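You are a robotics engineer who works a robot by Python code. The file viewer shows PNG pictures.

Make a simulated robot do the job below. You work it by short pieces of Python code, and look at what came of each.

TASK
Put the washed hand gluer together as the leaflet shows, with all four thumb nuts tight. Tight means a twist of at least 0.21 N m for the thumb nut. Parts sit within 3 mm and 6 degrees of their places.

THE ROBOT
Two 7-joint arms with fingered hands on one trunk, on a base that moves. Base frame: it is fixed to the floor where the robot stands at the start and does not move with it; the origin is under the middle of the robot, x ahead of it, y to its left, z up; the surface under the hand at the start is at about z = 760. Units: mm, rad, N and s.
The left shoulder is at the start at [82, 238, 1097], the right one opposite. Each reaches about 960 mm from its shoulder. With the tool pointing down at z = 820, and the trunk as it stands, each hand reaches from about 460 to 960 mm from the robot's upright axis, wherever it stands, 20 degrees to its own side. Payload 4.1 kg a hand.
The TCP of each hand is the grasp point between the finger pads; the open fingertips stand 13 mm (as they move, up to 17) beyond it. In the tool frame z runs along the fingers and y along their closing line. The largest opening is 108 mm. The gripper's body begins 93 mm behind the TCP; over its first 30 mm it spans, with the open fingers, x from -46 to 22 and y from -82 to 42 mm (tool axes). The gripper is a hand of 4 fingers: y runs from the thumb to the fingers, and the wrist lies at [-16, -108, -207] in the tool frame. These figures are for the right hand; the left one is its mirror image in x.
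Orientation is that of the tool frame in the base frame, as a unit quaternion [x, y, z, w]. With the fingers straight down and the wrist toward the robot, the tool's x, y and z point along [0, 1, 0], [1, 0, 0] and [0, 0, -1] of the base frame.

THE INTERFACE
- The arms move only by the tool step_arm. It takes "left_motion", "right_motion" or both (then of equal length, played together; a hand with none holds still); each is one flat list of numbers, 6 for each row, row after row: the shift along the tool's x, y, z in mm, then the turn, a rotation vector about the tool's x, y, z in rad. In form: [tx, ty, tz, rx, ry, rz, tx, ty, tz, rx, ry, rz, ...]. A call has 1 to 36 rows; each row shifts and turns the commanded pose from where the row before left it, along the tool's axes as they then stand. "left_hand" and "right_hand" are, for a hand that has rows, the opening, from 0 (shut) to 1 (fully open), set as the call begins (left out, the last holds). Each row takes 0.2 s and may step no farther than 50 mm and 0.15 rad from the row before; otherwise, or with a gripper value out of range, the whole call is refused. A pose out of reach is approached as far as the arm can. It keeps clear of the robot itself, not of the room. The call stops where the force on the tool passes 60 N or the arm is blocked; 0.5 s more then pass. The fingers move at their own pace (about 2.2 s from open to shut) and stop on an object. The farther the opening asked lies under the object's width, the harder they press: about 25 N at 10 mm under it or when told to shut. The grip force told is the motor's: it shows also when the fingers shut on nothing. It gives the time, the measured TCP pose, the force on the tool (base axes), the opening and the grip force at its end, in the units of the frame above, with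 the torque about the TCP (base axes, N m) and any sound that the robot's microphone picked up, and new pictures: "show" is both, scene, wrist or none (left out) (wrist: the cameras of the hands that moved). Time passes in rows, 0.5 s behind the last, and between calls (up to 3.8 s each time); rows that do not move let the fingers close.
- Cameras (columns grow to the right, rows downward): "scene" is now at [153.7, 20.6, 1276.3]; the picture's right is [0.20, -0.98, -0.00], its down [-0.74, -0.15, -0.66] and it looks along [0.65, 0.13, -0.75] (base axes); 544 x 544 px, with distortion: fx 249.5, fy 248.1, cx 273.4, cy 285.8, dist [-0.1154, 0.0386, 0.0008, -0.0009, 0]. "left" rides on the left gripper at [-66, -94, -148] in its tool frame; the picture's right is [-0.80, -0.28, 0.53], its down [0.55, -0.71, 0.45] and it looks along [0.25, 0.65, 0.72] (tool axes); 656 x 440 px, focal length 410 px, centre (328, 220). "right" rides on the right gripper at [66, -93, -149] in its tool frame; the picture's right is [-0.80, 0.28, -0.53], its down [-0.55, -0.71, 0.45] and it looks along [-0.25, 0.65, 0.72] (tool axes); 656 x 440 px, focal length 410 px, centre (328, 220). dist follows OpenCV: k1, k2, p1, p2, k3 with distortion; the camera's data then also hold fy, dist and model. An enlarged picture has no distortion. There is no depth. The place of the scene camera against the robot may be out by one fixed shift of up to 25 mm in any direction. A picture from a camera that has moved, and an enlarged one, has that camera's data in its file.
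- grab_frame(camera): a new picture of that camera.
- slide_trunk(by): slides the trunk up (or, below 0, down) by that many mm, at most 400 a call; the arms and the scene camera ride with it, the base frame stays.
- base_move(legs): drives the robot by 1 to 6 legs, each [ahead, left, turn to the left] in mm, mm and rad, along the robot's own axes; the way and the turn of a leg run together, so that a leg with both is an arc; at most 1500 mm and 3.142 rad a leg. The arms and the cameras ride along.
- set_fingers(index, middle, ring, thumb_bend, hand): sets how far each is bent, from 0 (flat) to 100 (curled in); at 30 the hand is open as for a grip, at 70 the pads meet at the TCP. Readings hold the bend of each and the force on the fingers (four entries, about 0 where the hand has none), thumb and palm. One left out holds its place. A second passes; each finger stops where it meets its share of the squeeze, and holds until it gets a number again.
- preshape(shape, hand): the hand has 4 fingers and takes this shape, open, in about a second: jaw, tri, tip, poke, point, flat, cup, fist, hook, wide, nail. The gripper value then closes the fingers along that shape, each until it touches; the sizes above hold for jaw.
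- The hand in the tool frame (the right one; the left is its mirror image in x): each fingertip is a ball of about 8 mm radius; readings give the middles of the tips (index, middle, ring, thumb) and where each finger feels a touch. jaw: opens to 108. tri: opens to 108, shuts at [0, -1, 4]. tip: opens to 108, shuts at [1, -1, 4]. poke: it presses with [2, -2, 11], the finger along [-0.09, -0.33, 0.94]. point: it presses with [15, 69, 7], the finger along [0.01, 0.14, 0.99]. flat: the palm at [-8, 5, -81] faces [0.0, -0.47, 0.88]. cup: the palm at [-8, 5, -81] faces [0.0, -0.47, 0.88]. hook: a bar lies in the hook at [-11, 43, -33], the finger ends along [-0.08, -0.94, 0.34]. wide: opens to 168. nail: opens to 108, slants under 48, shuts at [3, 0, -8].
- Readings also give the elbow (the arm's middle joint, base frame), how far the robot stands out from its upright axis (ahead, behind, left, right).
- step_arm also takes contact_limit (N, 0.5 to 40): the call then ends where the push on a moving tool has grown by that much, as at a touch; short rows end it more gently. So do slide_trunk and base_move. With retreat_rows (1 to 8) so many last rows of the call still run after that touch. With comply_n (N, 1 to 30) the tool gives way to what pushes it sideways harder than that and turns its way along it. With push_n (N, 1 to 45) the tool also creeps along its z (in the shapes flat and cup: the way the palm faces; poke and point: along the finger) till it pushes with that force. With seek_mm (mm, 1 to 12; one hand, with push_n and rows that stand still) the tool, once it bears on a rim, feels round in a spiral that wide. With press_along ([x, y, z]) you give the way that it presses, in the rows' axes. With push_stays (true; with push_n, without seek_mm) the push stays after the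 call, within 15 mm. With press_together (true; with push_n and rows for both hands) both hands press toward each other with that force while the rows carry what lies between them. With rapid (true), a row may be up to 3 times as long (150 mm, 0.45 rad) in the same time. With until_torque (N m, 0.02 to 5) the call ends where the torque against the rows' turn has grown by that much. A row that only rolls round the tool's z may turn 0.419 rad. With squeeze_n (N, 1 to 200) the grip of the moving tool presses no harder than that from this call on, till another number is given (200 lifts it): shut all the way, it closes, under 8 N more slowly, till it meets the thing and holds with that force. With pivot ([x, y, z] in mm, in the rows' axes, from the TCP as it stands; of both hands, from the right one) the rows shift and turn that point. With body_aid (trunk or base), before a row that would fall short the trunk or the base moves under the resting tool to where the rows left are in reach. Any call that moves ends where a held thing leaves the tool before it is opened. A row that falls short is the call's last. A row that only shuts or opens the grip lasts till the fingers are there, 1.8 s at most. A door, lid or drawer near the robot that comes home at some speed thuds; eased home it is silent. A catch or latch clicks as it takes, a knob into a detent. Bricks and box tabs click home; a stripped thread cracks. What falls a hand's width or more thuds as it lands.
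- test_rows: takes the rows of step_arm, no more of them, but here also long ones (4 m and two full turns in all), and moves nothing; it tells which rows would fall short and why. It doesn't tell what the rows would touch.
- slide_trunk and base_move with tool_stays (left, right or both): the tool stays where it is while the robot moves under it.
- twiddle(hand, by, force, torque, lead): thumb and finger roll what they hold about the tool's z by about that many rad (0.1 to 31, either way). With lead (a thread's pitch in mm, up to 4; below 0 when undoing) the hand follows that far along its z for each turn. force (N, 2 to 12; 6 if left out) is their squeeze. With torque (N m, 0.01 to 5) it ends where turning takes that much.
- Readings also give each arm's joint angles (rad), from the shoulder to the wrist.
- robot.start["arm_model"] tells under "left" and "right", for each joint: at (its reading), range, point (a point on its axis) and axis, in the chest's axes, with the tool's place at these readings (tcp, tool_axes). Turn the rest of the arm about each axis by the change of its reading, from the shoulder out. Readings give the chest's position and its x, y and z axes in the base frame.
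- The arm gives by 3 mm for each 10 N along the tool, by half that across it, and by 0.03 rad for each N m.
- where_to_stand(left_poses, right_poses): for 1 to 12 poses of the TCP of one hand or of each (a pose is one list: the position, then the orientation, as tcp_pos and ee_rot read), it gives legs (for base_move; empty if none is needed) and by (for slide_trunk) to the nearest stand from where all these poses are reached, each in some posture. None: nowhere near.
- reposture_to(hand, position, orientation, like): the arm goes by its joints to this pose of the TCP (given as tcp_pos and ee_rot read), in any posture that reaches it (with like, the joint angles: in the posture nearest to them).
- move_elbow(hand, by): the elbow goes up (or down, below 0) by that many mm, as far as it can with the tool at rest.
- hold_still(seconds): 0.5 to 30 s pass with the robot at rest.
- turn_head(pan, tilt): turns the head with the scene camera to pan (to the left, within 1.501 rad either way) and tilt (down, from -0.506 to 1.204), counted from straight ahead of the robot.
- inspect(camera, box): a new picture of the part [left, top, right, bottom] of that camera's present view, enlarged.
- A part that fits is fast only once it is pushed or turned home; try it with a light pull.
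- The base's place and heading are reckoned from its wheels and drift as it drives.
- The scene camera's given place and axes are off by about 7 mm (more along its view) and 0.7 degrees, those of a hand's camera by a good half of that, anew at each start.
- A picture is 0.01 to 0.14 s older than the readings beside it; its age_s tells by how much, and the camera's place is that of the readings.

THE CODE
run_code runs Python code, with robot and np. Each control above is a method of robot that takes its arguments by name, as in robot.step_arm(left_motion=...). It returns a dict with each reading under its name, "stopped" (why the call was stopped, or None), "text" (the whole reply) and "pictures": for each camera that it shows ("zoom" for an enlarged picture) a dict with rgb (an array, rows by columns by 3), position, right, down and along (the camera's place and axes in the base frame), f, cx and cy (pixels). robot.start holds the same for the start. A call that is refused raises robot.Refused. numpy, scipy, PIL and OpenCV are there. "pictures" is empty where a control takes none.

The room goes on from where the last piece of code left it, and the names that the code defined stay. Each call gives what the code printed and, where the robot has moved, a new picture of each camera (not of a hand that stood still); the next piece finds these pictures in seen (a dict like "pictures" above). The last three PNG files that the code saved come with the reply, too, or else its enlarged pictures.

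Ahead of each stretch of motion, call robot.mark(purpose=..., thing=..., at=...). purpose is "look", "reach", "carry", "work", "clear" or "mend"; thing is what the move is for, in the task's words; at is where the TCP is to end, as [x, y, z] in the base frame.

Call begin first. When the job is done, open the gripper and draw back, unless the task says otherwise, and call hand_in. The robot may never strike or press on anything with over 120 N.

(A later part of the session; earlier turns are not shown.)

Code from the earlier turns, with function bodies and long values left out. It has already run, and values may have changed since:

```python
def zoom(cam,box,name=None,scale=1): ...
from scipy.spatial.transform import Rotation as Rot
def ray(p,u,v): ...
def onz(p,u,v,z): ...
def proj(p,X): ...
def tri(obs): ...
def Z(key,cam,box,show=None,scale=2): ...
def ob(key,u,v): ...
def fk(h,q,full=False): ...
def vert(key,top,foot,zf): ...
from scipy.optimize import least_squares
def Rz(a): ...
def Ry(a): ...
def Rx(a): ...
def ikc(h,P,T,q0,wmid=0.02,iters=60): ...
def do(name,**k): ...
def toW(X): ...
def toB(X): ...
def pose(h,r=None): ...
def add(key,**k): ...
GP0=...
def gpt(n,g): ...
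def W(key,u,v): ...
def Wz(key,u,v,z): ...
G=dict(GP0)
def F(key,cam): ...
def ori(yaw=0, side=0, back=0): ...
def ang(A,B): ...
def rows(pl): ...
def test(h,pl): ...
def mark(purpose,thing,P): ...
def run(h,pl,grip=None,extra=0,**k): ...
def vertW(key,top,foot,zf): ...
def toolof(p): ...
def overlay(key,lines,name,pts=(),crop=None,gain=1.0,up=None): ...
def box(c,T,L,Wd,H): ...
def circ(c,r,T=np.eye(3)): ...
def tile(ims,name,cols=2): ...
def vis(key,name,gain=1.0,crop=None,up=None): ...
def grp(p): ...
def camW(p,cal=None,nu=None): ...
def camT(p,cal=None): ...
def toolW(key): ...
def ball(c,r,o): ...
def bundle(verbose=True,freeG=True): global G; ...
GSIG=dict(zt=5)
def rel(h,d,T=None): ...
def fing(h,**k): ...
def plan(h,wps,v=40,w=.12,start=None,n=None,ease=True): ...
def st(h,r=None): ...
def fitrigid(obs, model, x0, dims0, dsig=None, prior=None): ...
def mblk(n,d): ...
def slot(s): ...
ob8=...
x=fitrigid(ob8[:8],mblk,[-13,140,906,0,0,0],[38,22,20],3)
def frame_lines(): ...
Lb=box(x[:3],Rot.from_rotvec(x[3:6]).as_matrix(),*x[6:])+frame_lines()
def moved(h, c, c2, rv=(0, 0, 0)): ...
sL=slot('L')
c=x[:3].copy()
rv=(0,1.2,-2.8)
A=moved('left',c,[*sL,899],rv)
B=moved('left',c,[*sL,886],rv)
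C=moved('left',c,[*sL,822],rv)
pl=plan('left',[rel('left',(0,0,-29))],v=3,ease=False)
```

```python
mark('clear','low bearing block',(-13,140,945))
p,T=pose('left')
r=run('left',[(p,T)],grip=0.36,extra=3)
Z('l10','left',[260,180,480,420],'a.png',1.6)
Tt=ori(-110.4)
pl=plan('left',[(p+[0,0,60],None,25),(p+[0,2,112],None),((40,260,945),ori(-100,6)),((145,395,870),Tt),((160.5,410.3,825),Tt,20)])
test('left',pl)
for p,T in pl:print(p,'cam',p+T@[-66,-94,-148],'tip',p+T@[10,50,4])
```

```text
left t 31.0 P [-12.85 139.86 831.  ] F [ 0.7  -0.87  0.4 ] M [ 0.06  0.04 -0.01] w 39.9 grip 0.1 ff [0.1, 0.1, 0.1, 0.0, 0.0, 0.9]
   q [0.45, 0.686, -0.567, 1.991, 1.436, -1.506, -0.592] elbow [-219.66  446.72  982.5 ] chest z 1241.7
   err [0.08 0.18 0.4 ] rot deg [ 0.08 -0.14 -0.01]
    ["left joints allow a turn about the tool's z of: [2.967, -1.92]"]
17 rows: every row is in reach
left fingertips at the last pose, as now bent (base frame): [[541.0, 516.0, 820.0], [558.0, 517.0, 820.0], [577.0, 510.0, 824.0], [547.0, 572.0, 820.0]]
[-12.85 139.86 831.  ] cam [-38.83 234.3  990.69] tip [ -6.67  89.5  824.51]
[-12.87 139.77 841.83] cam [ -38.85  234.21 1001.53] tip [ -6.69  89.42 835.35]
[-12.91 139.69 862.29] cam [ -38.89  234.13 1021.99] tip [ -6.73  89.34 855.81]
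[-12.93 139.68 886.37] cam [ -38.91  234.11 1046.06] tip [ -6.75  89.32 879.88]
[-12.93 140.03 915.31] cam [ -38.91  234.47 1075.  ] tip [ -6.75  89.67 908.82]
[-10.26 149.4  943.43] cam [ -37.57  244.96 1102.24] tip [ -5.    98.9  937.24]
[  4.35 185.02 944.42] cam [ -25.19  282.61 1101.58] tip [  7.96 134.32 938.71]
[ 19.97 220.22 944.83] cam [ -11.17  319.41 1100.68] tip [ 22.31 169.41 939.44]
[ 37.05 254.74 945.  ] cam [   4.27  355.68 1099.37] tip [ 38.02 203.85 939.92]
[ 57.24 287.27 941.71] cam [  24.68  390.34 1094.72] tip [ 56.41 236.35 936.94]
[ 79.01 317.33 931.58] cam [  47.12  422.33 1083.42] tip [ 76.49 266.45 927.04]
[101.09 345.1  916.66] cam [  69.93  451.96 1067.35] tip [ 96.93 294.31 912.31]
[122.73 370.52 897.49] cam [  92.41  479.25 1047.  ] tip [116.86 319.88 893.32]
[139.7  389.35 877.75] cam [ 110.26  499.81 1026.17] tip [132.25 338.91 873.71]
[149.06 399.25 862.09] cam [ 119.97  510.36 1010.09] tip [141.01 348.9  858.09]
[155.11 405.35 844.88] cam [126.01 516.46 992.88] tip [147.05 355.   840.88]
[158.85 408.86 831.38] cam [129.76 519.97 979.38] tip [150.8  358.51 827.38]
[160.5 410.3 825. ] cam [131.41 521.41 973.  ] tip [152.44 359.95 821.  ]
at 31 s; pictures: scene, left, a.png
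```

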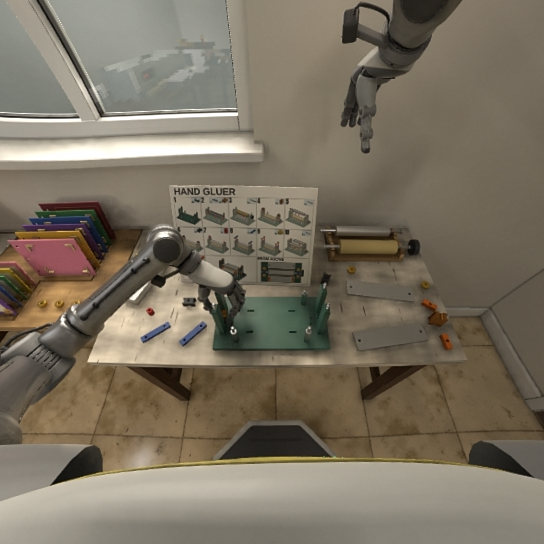

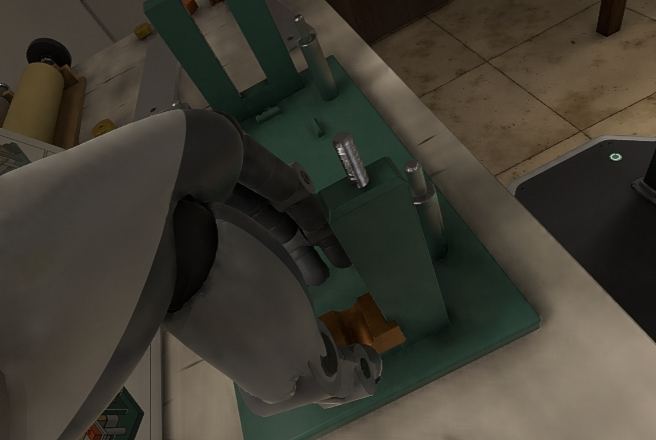

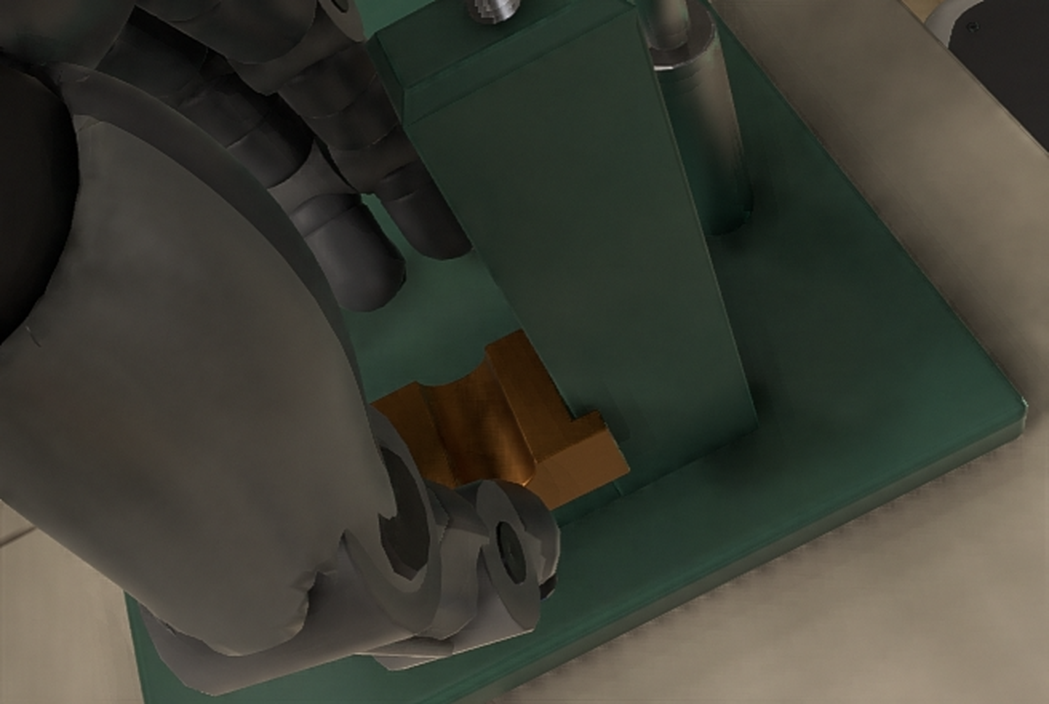

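```python
p,T=pose('left')
pl=plan('left',[(p+[0,0,60],None,30),(p+[0,2,112],None,30),(p+[8,25,124],None,25),((45,265,945),ori(-100,6)),((145,395,870),Tt),((160.5,410.3,825),Tt,20)])
mark('reach','tray',(160,410,782))
r=run('left',pl,grip=0.72,extra=1)
F('l11','left');Z('s11','scene',[105,225,205,325],'b.png')
Z('l11a','left',[330,160,656,440],'a.png',1.6)
Z('s11g','scene',[200,272,282,354])
overlay('s11g',box([*slot('L'),G['bz']],Rz(G['gyaw']),37,22.4,20)+frame_lines(),'c.png');
```

```text
left t 35.0 P [160.95 409.62 822.  ] F [-0.25 -0.55 -0.1 ] M [-0.04  0.01  0.03] w 77.1 grip 0.0 ff [0.1, 0.1, 0.1, 0.0, 0.0, 0.0]
   q [0.805, 0.773, -0.478, 0.93, 1.592, -1.749, -1.798] elbow [-124.5   452.83 1086.9 ] chest z 1243.1
   err [ 0.45 -0.68 -3.  ] rot deg [-0.38  0.28  0.06]
    ["left joints allow a turn about the tool's z of: [1.396, -5.061]"]
at 35 s; pictures: scene, left, b.png, a.png, c.png
```

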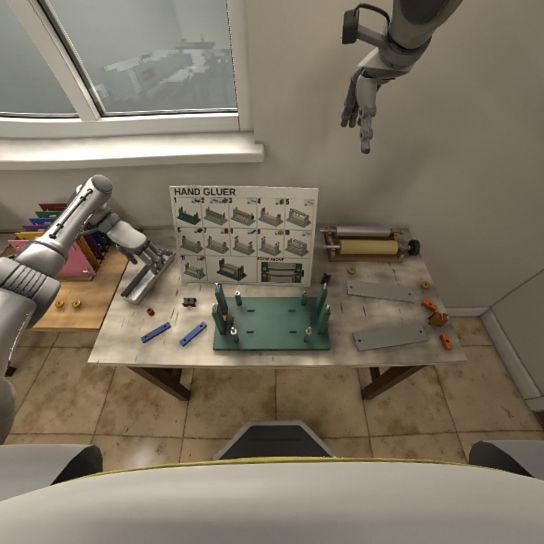

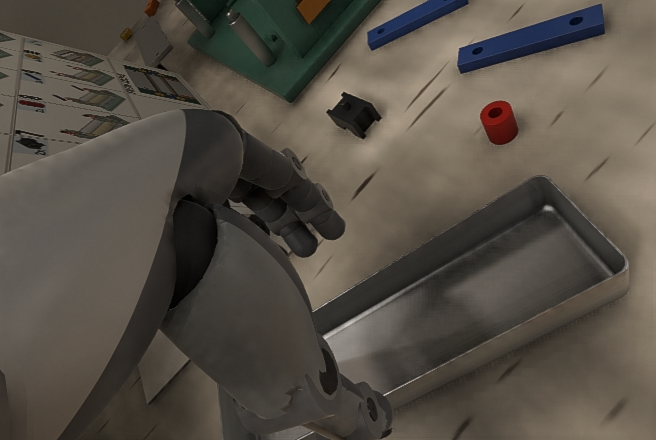

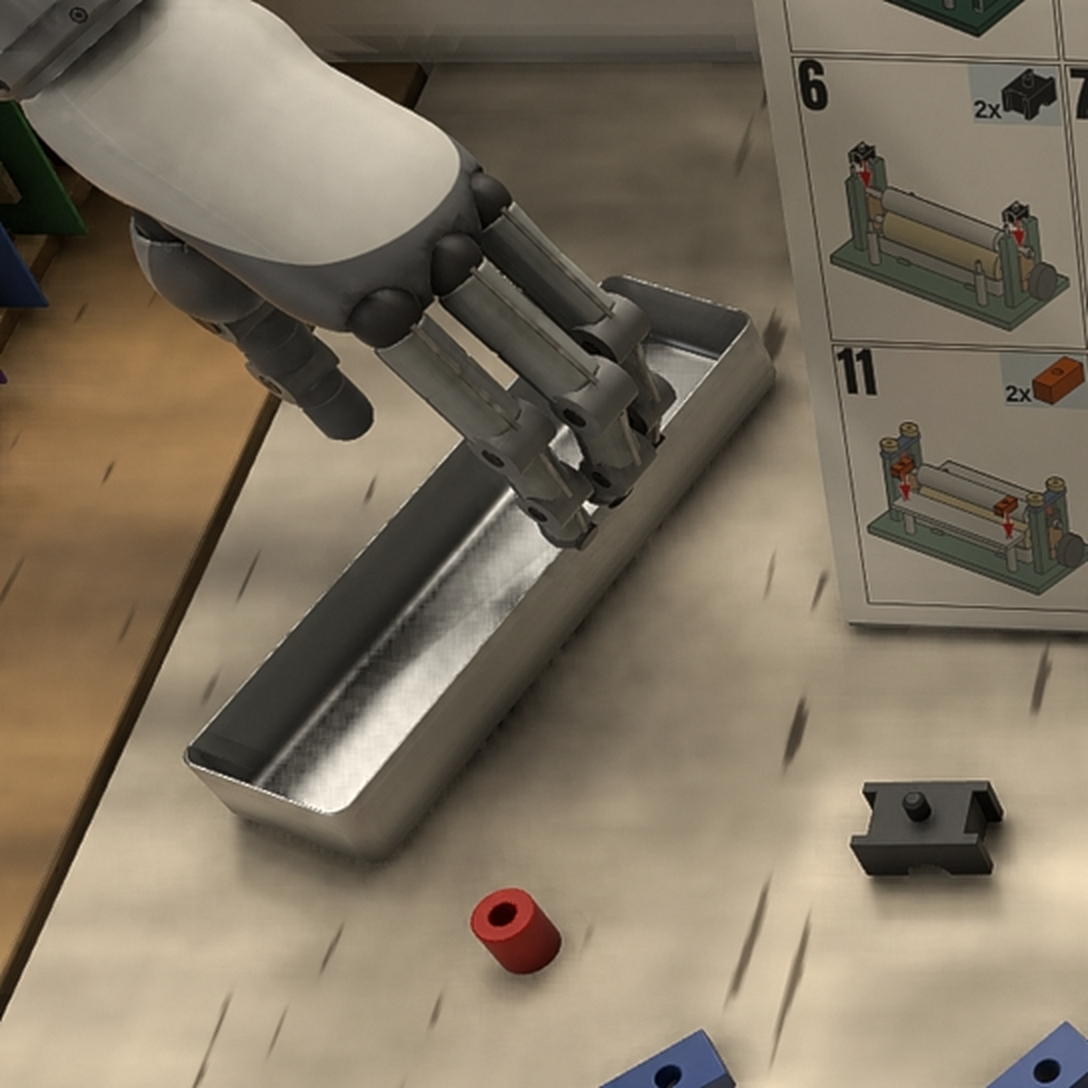

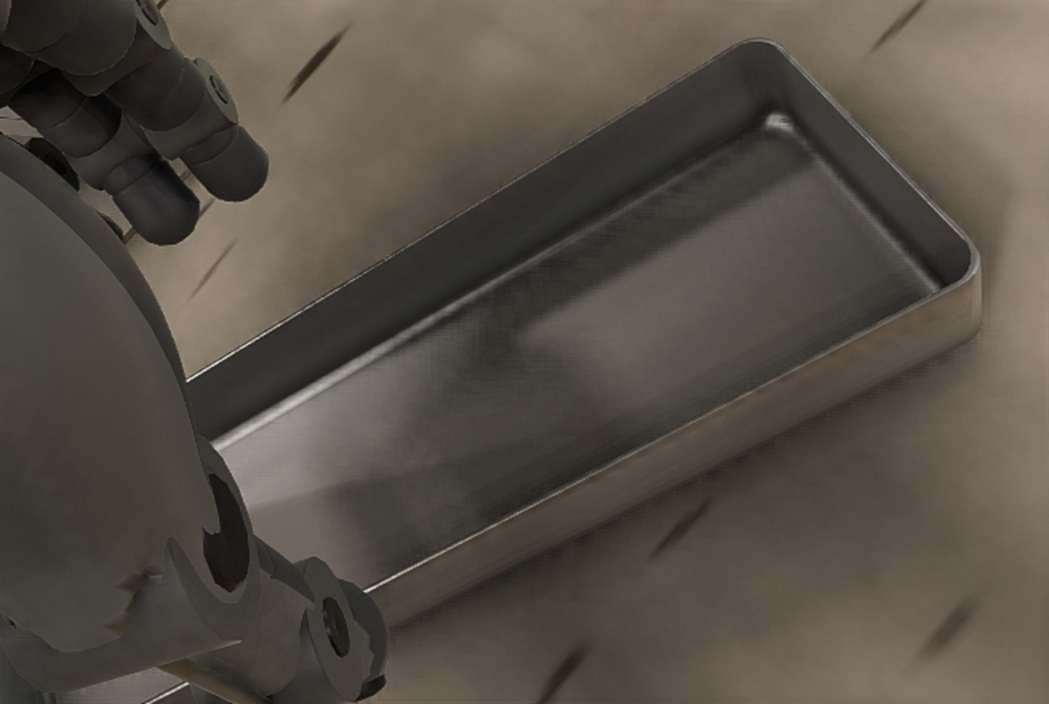

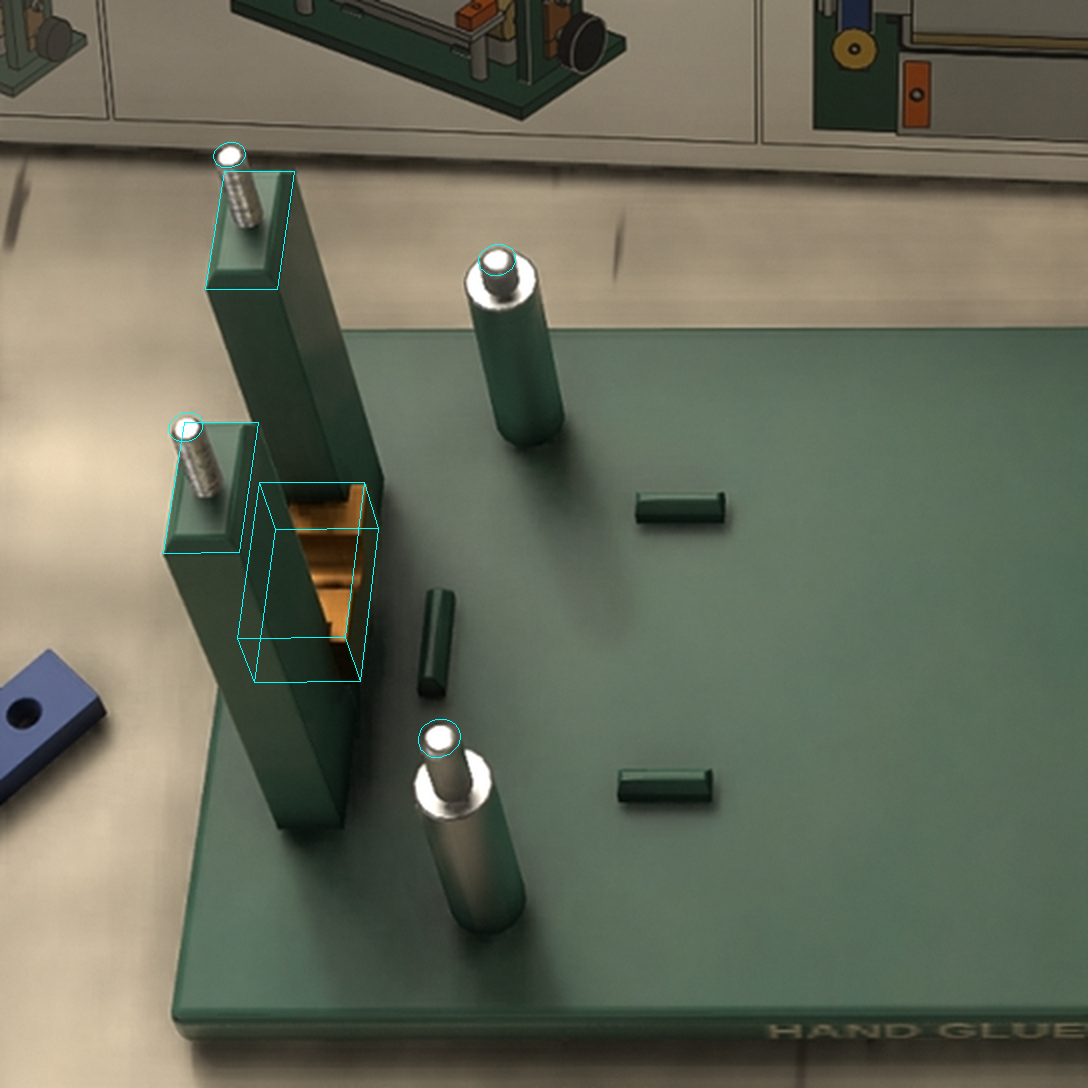

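```python
Z('l11b','left',[320,0,620,160],'a.png',1.6)
def fitedges(obs,model,x0,dims0,dsig,prior=None,pobs=(),pmodel=None):
    # obs: (key,edge,[(u,v)...]); model(edge,dims)->two local points
    R_=[(ray(*W(k,u,v)),n) for k,n,uv in obs for u,v in uv];Q_=[(ray(*W(k,u,v)),n) for k,n,u,v in pobs]
    dims0=np.array(dims0,float)
    def res(x):
        R=Rot.from_rotvec(x[3:6]).as_matrix();o=[]
        for (p,d),n in R_:
            m=model(n,x[6:]);a,b=[x[:3]+R@np.array(q,float) for q in m[:2]];nn=np.cross(d,b-a);e=(a-p)@nn/np.linalg.norm(nn)
            o.append((abs(e)-m[2] if len(m)>2 else e)/.3)
        for (p,d),n in Q_:
            e=x[:3]+R@np.array(pmodel(n,x[6:]),float)-p;o+=list((e-d*(e@d))/.3)
        o+=list((x[6:]-dims0)/dsig)
        o+=list((x[:6]-x0)/(prior if prior is not None else [50,50,50,1,1,1]))
        return o
    s=least_squares(res,np.r_[x0,dims0]);sd=np.sqrt(np.diag(np.linalg.pinv(s.jac.T@s.jac)))
    print('pos',s.x[:3],'rot deg',np.degrees(s.x[3:6]),'dims',s.x[6:],'\n  sd',sd[:3],np.degrees(sd[3:6]),sd[6:],'res',s.fun[:len(R_)+3*len(Q_)]*.3);return s.x
def mrect(n,d):
    a,b=d[0]/2,d[1]/2
    return {'+x':((a,-b,0),(a,b,0)),'-x':((-a,-b,0),(-a,b,0)),'+y':((-a,b,0),(a,b,0)),'-y':((-a,-b,0),(a,-b,0))}[n]
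obt=[('s11','-y',[(353,806),(747,322)]),('s11','+y',[(190,745),(460,440)]),('s11','-x',[(192,766),(325,811)]),('s11','+x',[(632,278),(742,309)]),
('l11a','-y',[(190,379),(735,44)]),('l11a','-x',[(785,49),(965,237)]),('l11a','+y',[(965,275),(700,417),(365,594),(150,703)])]
xt=fitedges(obt,mrect,[160,410,790,0,0,np.radians(-20)],[214,58],10,[50,50,50,.001,.001,1])
print(toolW('l11a')[0])
print('ridges',[Wz('s3_gl',u,v,G['zb'])-[G['gx'],G['gy'],0] for u,v in[(637,520),(726,520),(619,799),(714,799),(419,693),(447,693)]])
print('ridges',[Wz('s3_gr',u,v,G['zb'])-[G['gx'],G['gy'],0] for u,v in[(349,519),(438,519),(361,797),(455,797),(627,690),(654,690)]])
```

```text
pos [161.87 413.8  787.13] rot deg [ -0.01  -0.06 -20.58] dims [215.06  58.99] 
  sd [0.16 0.13 0.17] [0.06 0.05 0.09] [0.34 0.23] res [-0.42  0.4   0.41  0.07  0.65  0.08  0.22 -0.22 -0.19  0.21 -0.   -0.71 -0.18  0.12  0.19 -0.5 ]
[161.71 409.84 823.52]
ridges [array([ 31.36,  69.95, 773.29]), array([ 31.19,  49.86, 773.29]), array([-36.8 ,  70.3 , 773.29]), array([-36.97,  50.01, 773.29]), array([-11.41, 115.26, 773.29]), array([-11.46, 109.16, 773.29])]
ridges [array([ 30.6 , -50.26, 773.29]), array([ 30.43, -70.37, 773.29]), array([-37.36, -49.82, 773.29]), array([-37.53, -69.9 , 773.29]), array([ -12.59, -109.04,  773.29]), array([ -12.64, -114.93,  773.29])]
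at 35 s; pictures: a.png
```

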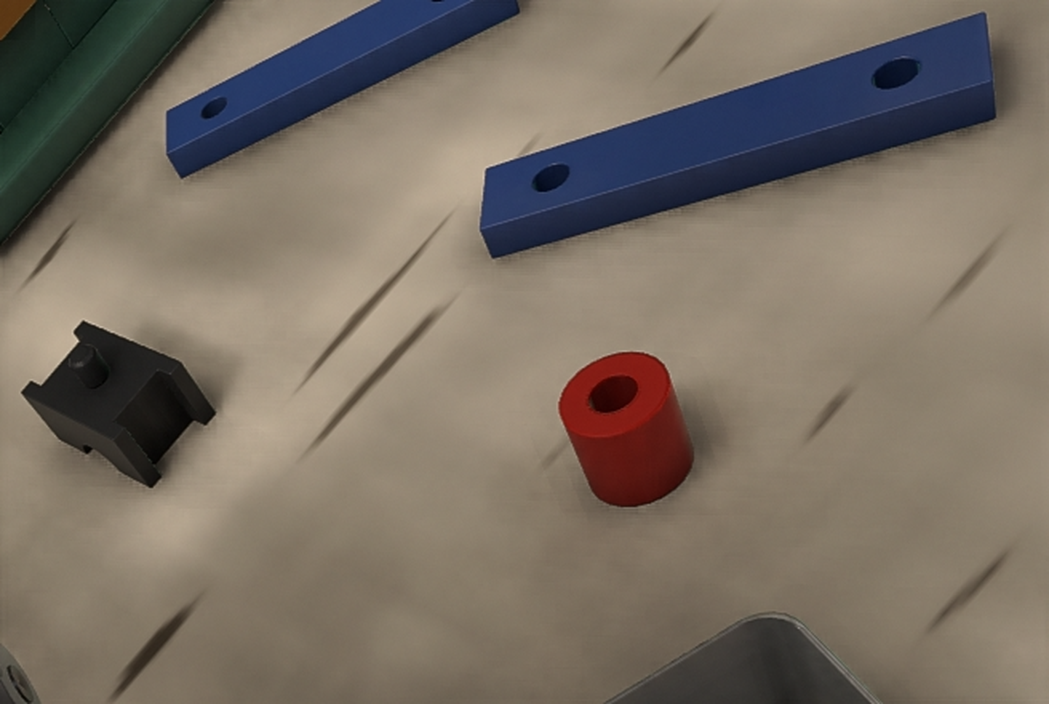

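```python
add('l11b',blackL=(83,355),red1=(612,394),b1a=(896,73),b1b=(551,177),b2b=(214,107))
add('s11',blackL=(915,801),red1=(503,914),b1b=(667,1076),b2b=(1046,1070),leafBL=(848,623))
bundle(1)
xt=fitedges(obt,mrect,[160,410,790,0,0,np.radians(-20)],[216,60],2,[50,50,50,.001,.001,1])
pc=toolW('l11a')[0];print(pc,pose('left')[0])
Tt=ori(-90+np.degrees(xt[5]))
tg=np.array([xt[0],xt[1],781.])+Tt@[-3,0,0]
d=tg-pc
pl=plan('left',[(pose('left')[0]+[d[0],d[1],-18],Tt),(pose('left')[0]+d,Tt)],v=14)
r=run('left',pl)
r=run('left',[pose('left')],grip=0.0,extra=1,squeeze_n=14)
print(r['left_fingertips'])
Z('l12','left',[290,140,656,440],'a.png',1.6);Z('s12','scene',[105,225,205,325],'b.png');
```

```text
scene [ 1.58  3.06  3.12 -1.67  1.74 -2.75] +- [1.24 1.63 1.91 1.49 3.09 3.88]
left [ 7.83  1.77 -2.34 -5.6   1.11 -0.79] +- [1.64 1.64 2.1  0.93 0.98 1.13]
right [ 5.27 -2.23  3.44 -2.04 -2.5   2.26] +- [3.58 3.41 2.84 1.98 1.92 1.6 ]
shift [-6.28  8.04 -4.24] +- [1.96 1.97 5.  ]
drift [-0.18 -0.3  -3.36] +- [1.1  1.31 1.22]
{'gx': -12.2, 'gy': 7.8, 'gyaw': -0.0068, 'zt': 760.1, 'zb': 774.0, 'su': 134.9, 'sv': 30.0, 'sz': 916.6, 'pu': 95.7, 'pv': 59.0, 'pzf': 850.3, 'pzb': 838.4, 'ph': 6.9, 'po': 42.8, 'pi': 15.0, 'pcz': 893.4, 'bz': 793.6, 'sbz': 895.0, 'shz': 830.9} sd [1.03 1.05 0.   0.66 1.56]
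rms 0.2589652141536929
  off ('l0_a', 'picham_LBi', 1018, 253) [ 0.1  -1.27]
  off ('l3_blk', 'lowFRt', 523, 419) [0.11 0.95]
  off ('l4_blk', 'tallBLb', 443, 283) [0.53 1.03]
pos [161.82 414.05 787.88] rot deg [ -0.01  -0.04 -20.67] dims [215.33  59.01] 
  sd [0.16 0.13 0.17] [0.06 0.05 0.09] [0.33 0.23] res [-0.53  0.36  0.24 -0.06  0.24 -0.33  0.23 -0.21 -0.13  0.31  0.4  -0.33 -0.1   0.18  0.23 -0.47]
[161.29 410.39 823.64] [160.95 409.62 822.  ]
left t 37.1 P [159.58 414.54 779.7 ] F [-0.25  0.89  0.6 ] M [-0.    0.01 -0.02] w 77.1 grip 0.1 ff [0.1, 0.1, 0.0, 0.1, 0.1, 0.0]
   q [0.82, 0.712, -0.508, 0.775, 1.541, -1.7, -1.925] elbow [-115.4   431.69 1080.2 ] chest z 1243.1
   err [0.91 0.21 0.34] rot deg [ 0.12 -0.3  -0.24]
    ["left joints allow a turn about the tool's z of: [0.175, -4.887]"]
left t 38.8 P [159.64 415.39 779.3 ] F [ 0.34 -0.7  -0.1 ] M [-0.05  0.04  0.04] w 54.3 grip 13.8 ff [7.4, 4.0, 1.7, 0.0, 13.0, 0.0]
   q [0.815, 0.716, -0.506, 0.784, 1.543, -1.7, -1.918] elbow [-113.58  432.06 1074.3 ] chest z 1243.1
   left_touch [[-8.8, 28.1, 3.4], [10.4, 29.6, 3.3], [27.3, 28.4, -0.2], [4.7, -31.2, 3.6]]
   err [ 0.06  0.85 -0.4 ] rot deg [0.09 0.21 0.12]
    ["left joints allow a turn about the tool's z of: [0.175, -4.887]"]
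[[-9.4, 34.0, 3.9], [10.2, 34.1, 4.1], [27.0, 34.5, -0.6], [3.9, -37.1, 3.4]]
at 39 s; pictures: scene, left, a.png, b.png
```

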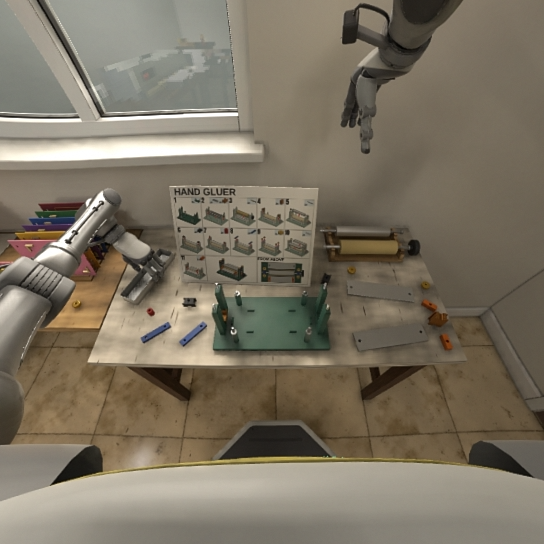

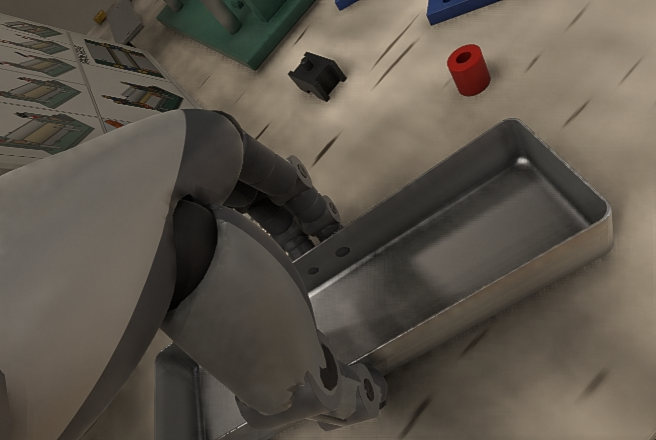

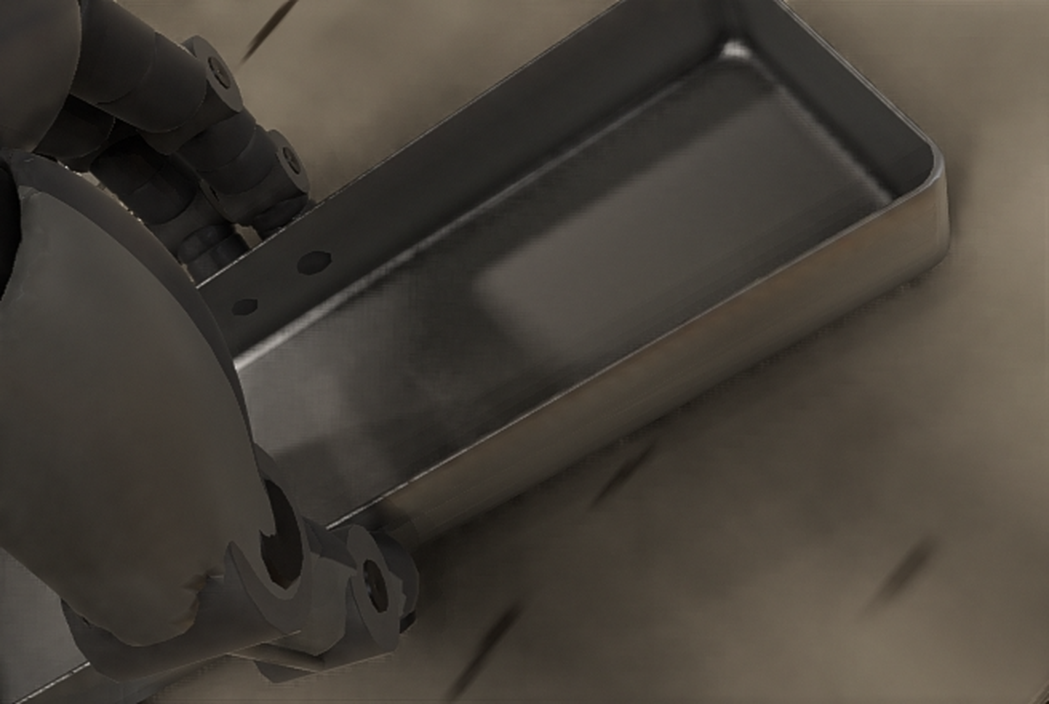

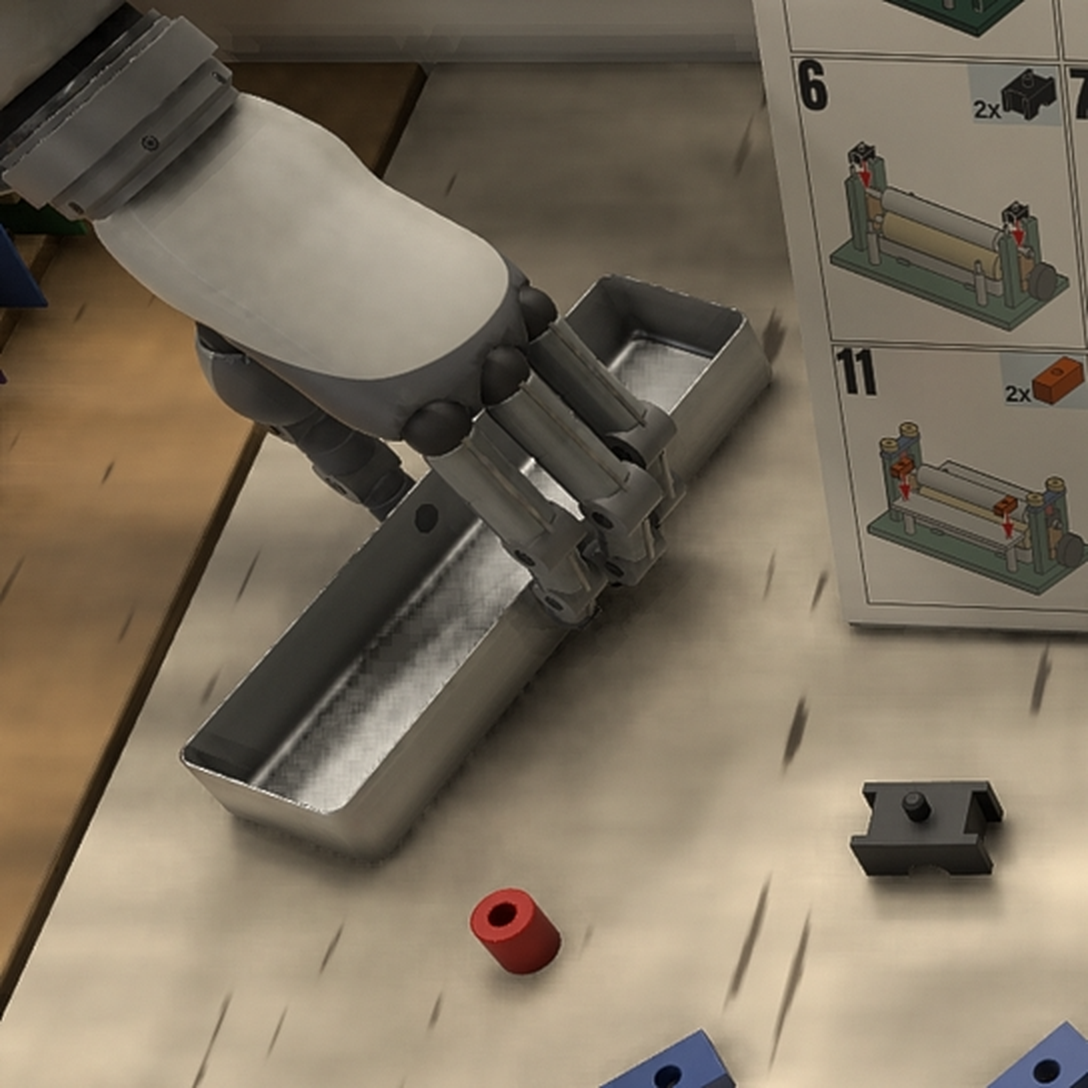

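```python
p,T=pose('left');T0=ori(np.degrees(G['gyaw']))
gc=np.array([G['gx'],G['gy'],0]);tg=gc+T0@[-3,1,0]
pl=plan('left',[(p+[-3,0,45],None,20),((70,385,900),ori(-90)),((-15,240,952),ori(-45)),((-14,70,952),ori(-5)),(tg+[0,0,915],T0),(tg+[0,0,860],T0),(tg+[0,0,808],T0,18)])
test('left',pl)
for p,T in pl:print(p,'ends',p+T@[111,0,20],p+T@[-105,0,20])
```

```text
27 rows: every row is in reach
left fingertips at the last pose, as now bent (base frame): [[593.0, 109.0, 806.0], [586.0, 126.0, 806.0], [580.0, 142.0, 810.0], [523.0, 91.0, 807.0]]
[159.64 415.39 779.3 ] ends [263.44 376.06 759.32] [ 61.51 452.75 759.29]
[159.52 415.39 788.07] ends [263.32 376.06 768.09] [ 61.39 452.75 768.06]
[158.67 415.39 804.62] ends [262.47 376.06 784.64] [ 60.54 452.75 784.61]
[156.68 415.39 824.02] ends [260.48 376.06 804.03] [ 58.55 452.75 804.  ]
[144.73 412.73 846.96] ends [251.55 382.56 826.98] [ 43.72 441.38 826.93]
[116.77 404.56 870.74] ends [226.09 385.26 850.76] [ 13.39 422.88 850.71]
[ 85.27 393.03 890.57] ends [196.   385.23 870.59] [-19.47 400.43 870.55]
[ 62.71 379.54 904.95] ends [173.59 384.71 884.95] [-42.18 374.66 884.95]
[ 44.47 363.15 916.83] ends [153.99 381.22 896.83] [-59.12 346.05 896.83]
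[ 27.12 343.52 927.6 ] ends [133.78 374.25 907.6 ] [-73.78 314.45 907.6 ]
[ 11.58 321.42 936.88] ends [113.93 364.39 916.88] [-85.23 280.77 916.88]
[ -1.19 297.6  944.28] ends [ 95.44 352.22 924.28] [-92.6  245.93 924.28]
[-10.27 272.81 949.39] ends [ 79.33 338.34 929.39] [-95.02 210.83 929.39]
[-14.71 247.82 951.84] ends [ 66.62 323.36 931.84] [-91.65 176.37 931.84]
[-14.99 222.79 952.  ] ends [ 56.98 307.3  932.  ] [-83.06 142.84 932.  ]
[-14.92 196.37 952.  ] ends [ 46.68 288.71 932.  ] [-73.2  109.03 932.  ]
[-14.81 168.62 952.  ] ends [ 35.61 267.52 932.  ] [-62.49  75.08 932.  ]
[-14.63 139.69 952.  ] ends [ 23.9  243.79 932.  ] [-51.07  41.22 932.  ]
[-14.39 109.73 952.  ] ends [ 11.72 217.61 932.  ] [-39.09   7.68 932.  ]
[-14.1   78.89 952.  ] ends [ -0.75 189.09 932.  ] [-26.72 -25.34 932.  ]
[-13.12  42.8  945.63] ends [ -6.55 153.6  925.63] [-19.33 -62.02 925.63]
[-11.47   9.81 925.47] ends [ -8.9  120.78 905.47] [-13.91 -95.16 905.47]
[-11.2    4.82 889.14] ends [-10.44 115.82 869.14] [ -11.91 -100.18  869.14]
[-11.2    4.82 862.59] ends [-10.44 115.82 842.59] [ -11.91 -100.18  842.59]
[-11.2    4.82 844.85] ends [-10.44 115.82 824.85] [ -11.91 -100.18  824.85]
[-11.2    4.82 827.3 ] ends [-10.44 115.82 807.3 ] [ -11.91 -100.18  807.3 ]
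[-11.2    4.82 814.14] ends [-10.44 115.82 794.14] [ -11.91 -100.18  794.14]
[-11.2    4.82 808.  ] ends [-10.44 115.82 788.  ] [ -11.91 -100.18  788.  ]
at 39 s; pictures: scene
```

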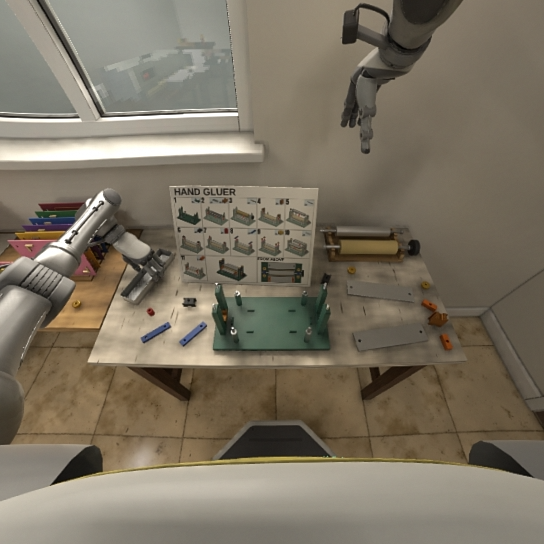

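```python
p,T=pose('left')
pl=plan('left',[(p+[-3,0,45],None,20),((70,385,900),ori(-90)),((-15,240,956),ori(-45)),((-14,70,958),ori(-5)),(tg+[0,12,952],T0,30),(tg+[0,0,920],T0,25),(tg+[0,0,860],T0),(tg+[0,0,808],T0,18)])
for p,T in pl[-10:]:print(p,'ends',p+T@[111,0,20])
mark('carry','tray',tg+[0,0,794])
r=run('left',pl,extra=1)
F('l13','left');Z('s13','scene',[205,260,335,370],'b.png');Z('l13a','left',[330,60,656,380],'a.png',1.6);
```

```text
[-13.91  65.77 957.95] ends [ -4.99 176.41 937.95]
[-12.2   35.96 955.88] ends [ -7.72 146.87 935.88]
[-11.2   11.71 946.1 ] ends [-10.44 122.71 926.1 ]
[-11.2    4.9  922.24] ends [-10.44 115.9  902.24]
[-11.2    4.82 891.39] ends [-10.44 115.82 871.39]
[-11.2    4.82 863.92] ends [-10.44 115.82 843.92]
[-11.2    4.82 845.73] ends [-10.44 115.82 825.73]
[-11.2    4.82 827.76] ends [-10.44 115.82 807.76]
[-11.2    4.82 814.29] ends [-10.44 115.82 794.29]
[-11.2    4.82 808.  ] ends [-10.44 115.82 788.  ]
left t 46.8 P [-11.21   3.62 809.7 ] F [-0.41  0.08 -2.5 ] M [ 0.01 -0.   -0.02] w 53.6 grip 14.0 ff [6.6, 4.0, 1.9, 0.0, 12.5, 0.0]
   q [1.414, 0.476, -2.131, 2.183, 0.377, -1.419, 2.431] elbow [ -15.44  287.88 1200.7 ] chest z 1242.1
   left_touch [[-8.6, 29.7, 4.0], [10.1, 28.9, 3.4], [26.9, 29.1, 0.2], [4.3, -32.0, 2.8]]
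   err [-0.02 -1.2   1.7 ] rot deg [ 0.26  0.03 -0.13]
    ["left joints allow a turn about the tool's z of: [6.283, -1.047]"]
at 47 s; pictures: scene, left, b.png, a.png
```

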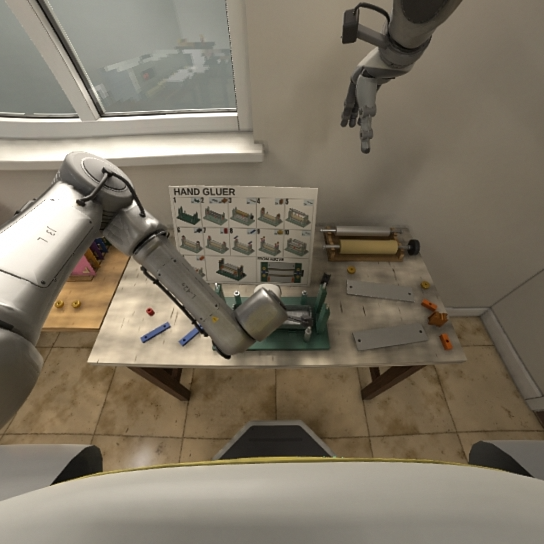

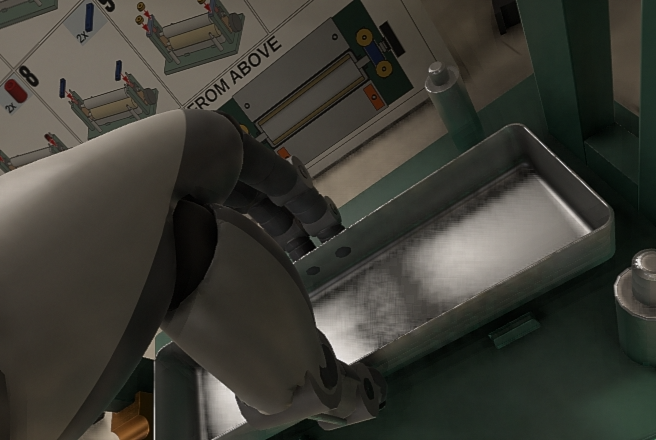

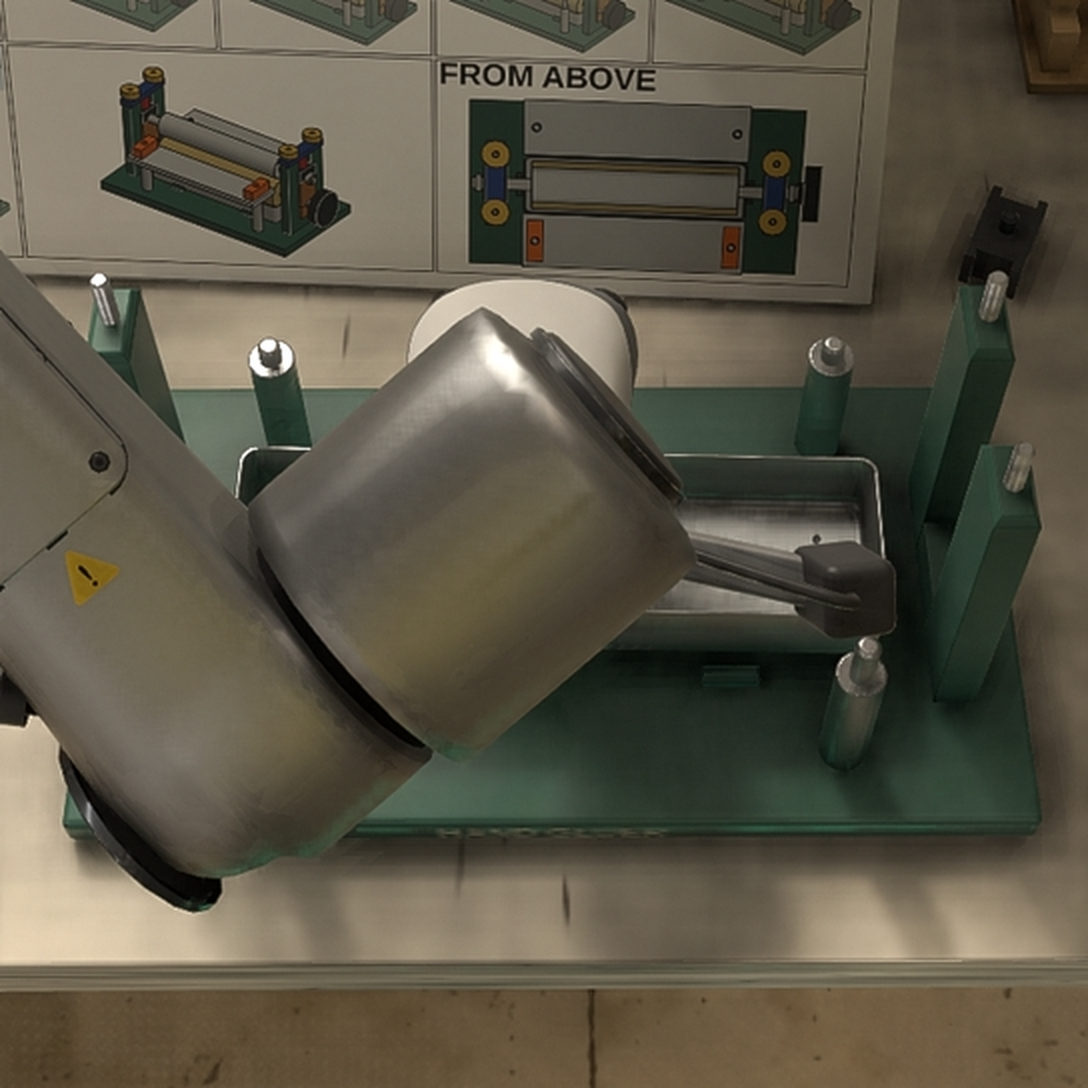

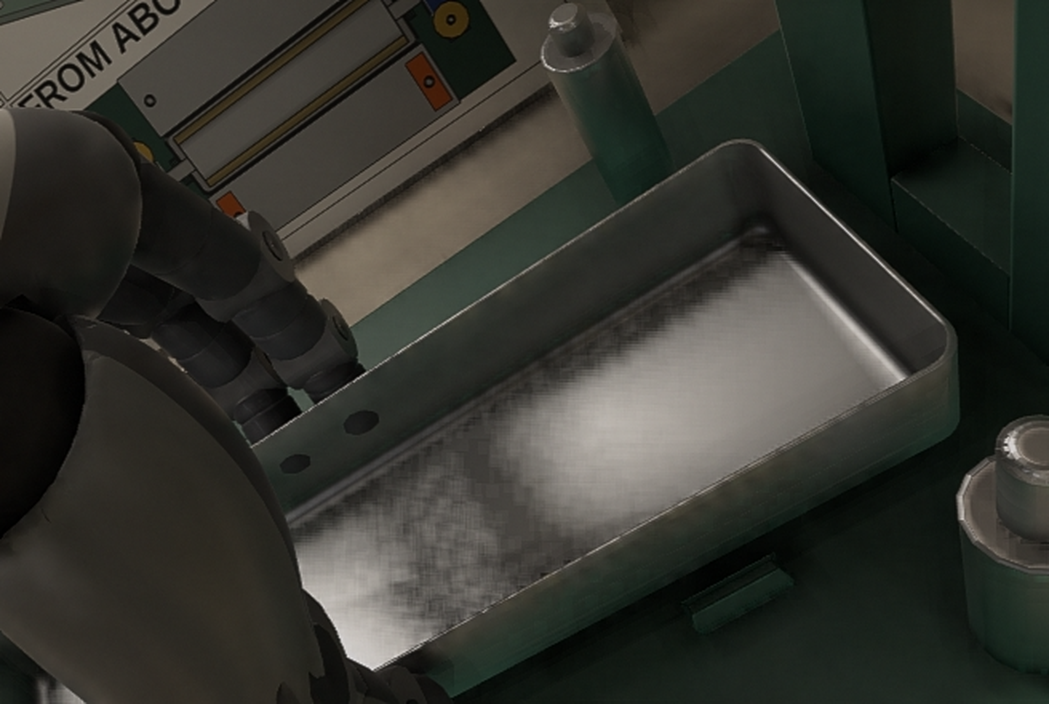

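```python
add('l13a',pin_RB=(565,13),pin_RF=(1033,447),bridge_RBi=(891,180),bridge_RFi=(1011,277))
add('s13',stud_LB=(98,281),pin_LB=(268,346),pin_RB=(832,344),stud_RB=(998,277),stud_RF=(1023,449),pin_RF=(869,647))
bundle(1)
Z('l13b','left',[100,320,300,440],'a.png',1.6)
obt=[('s13','-y',[(262,447),(305,448),(680,455),(855,457)]),('s13','+x',[(240,462),(236,492)]),('s13','-x',[(879,478),(884,550)]),('s13','+y',[(650,611),(790,613)]),
('l13a','-y',[(252,445),(500,286),(720,146)]),('l13a','-x',[(770,152),(942,314)]),('l13a','+y',[(938,361),(650,522),(376,668)])]
xt=fitedges(obt,mrect,[-12,8,816,0,0,np.radians(90)],[215.5,59],1)
Rt=Rot.from_rotvec(xt[3:6]).as_matrix();print(np.degrees(Rot.from_matrix(Rt@Rz(np.pi/2+G['gyaw']).T).as_rotvec()),toolW('l13a')[0])
Lb=box(xt[:3]-Rt@[0,0,28],Rt,*xt[6:],28)+frame_lines()
overlay('l13b',Lb,'a.png',gain=1.8);overlay('l13a',Lb,'b.png',gain=1.8);
```

```text
scene [ 1.51  3.06  3.27 -1.6   1.68 -2.67] +- [1.22 1.43 1.63 1.44 3.09 3.86]
left [ 7.58  1.3  -2.82 -5.62  1.05 -0.84] +- [1.59 1.55 1.84 0.89 0.95 1.1 ]
right [ 5.3  -2.17  3.4  -2.   -2.51  2.29] +- [3.45 3.38 2.75 1.93 1.89 1.56]
shift [-6.33  7.98 -4.05] +- [1.75 1.76 4.96]
drift [-0.24 -0.21 -3.52] +- [1.07 1.26 1.19]
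{'gx': -12.2, 'gy': 7.8, 'gyaw': -0.007, 'zt': 760.1, 'zb': 774.0, 'su': 134.9, 'sv': 30.0, 'sz': 916.6, 'pu': 95.7, 'pv': 58.9, 'pzf': 850.3, 'pzb': 838.7, 'ph': 6.9, 'po': 42.8, 'pi': 14.9, 'pcz': 893.4, 'bz': 793.6, 'sbz': 895.0, 'shz': 830.9} sd [0.82 0.78 0.   0.65 1.49]
rms 0.2596284150088364
  off ('l0_a', 'picham_LBi', 1018, 253) [ 0.07 -1.23]
  off ('l3_blk', 'lowFRt', 523, 419) [0.11 0.95]
  off ('l4_blk', 'tallBLb', 443, 283) [0.53 1.02]
pos [-11.58   5.2  816.11] rot deg [ 0.62 -1.39 88.94] dims [215.65  58.97] 
  sd [0.64 0.37 1.13] [0.93 1.36 0.39] [0.5  0.69] res [-0.    0.07  0.16 -0.23  0.08 -0.09  0.34 -0.14 -0.08 -0.19 -0.11 -0.05  0.16 -0.16 -0.04 -0.05  0.42 -0.12]
[ 1.28 -0.49 -0.65] [-11.27   4.06 810.61]
at 47 s; pictures: a.png, b.png
```

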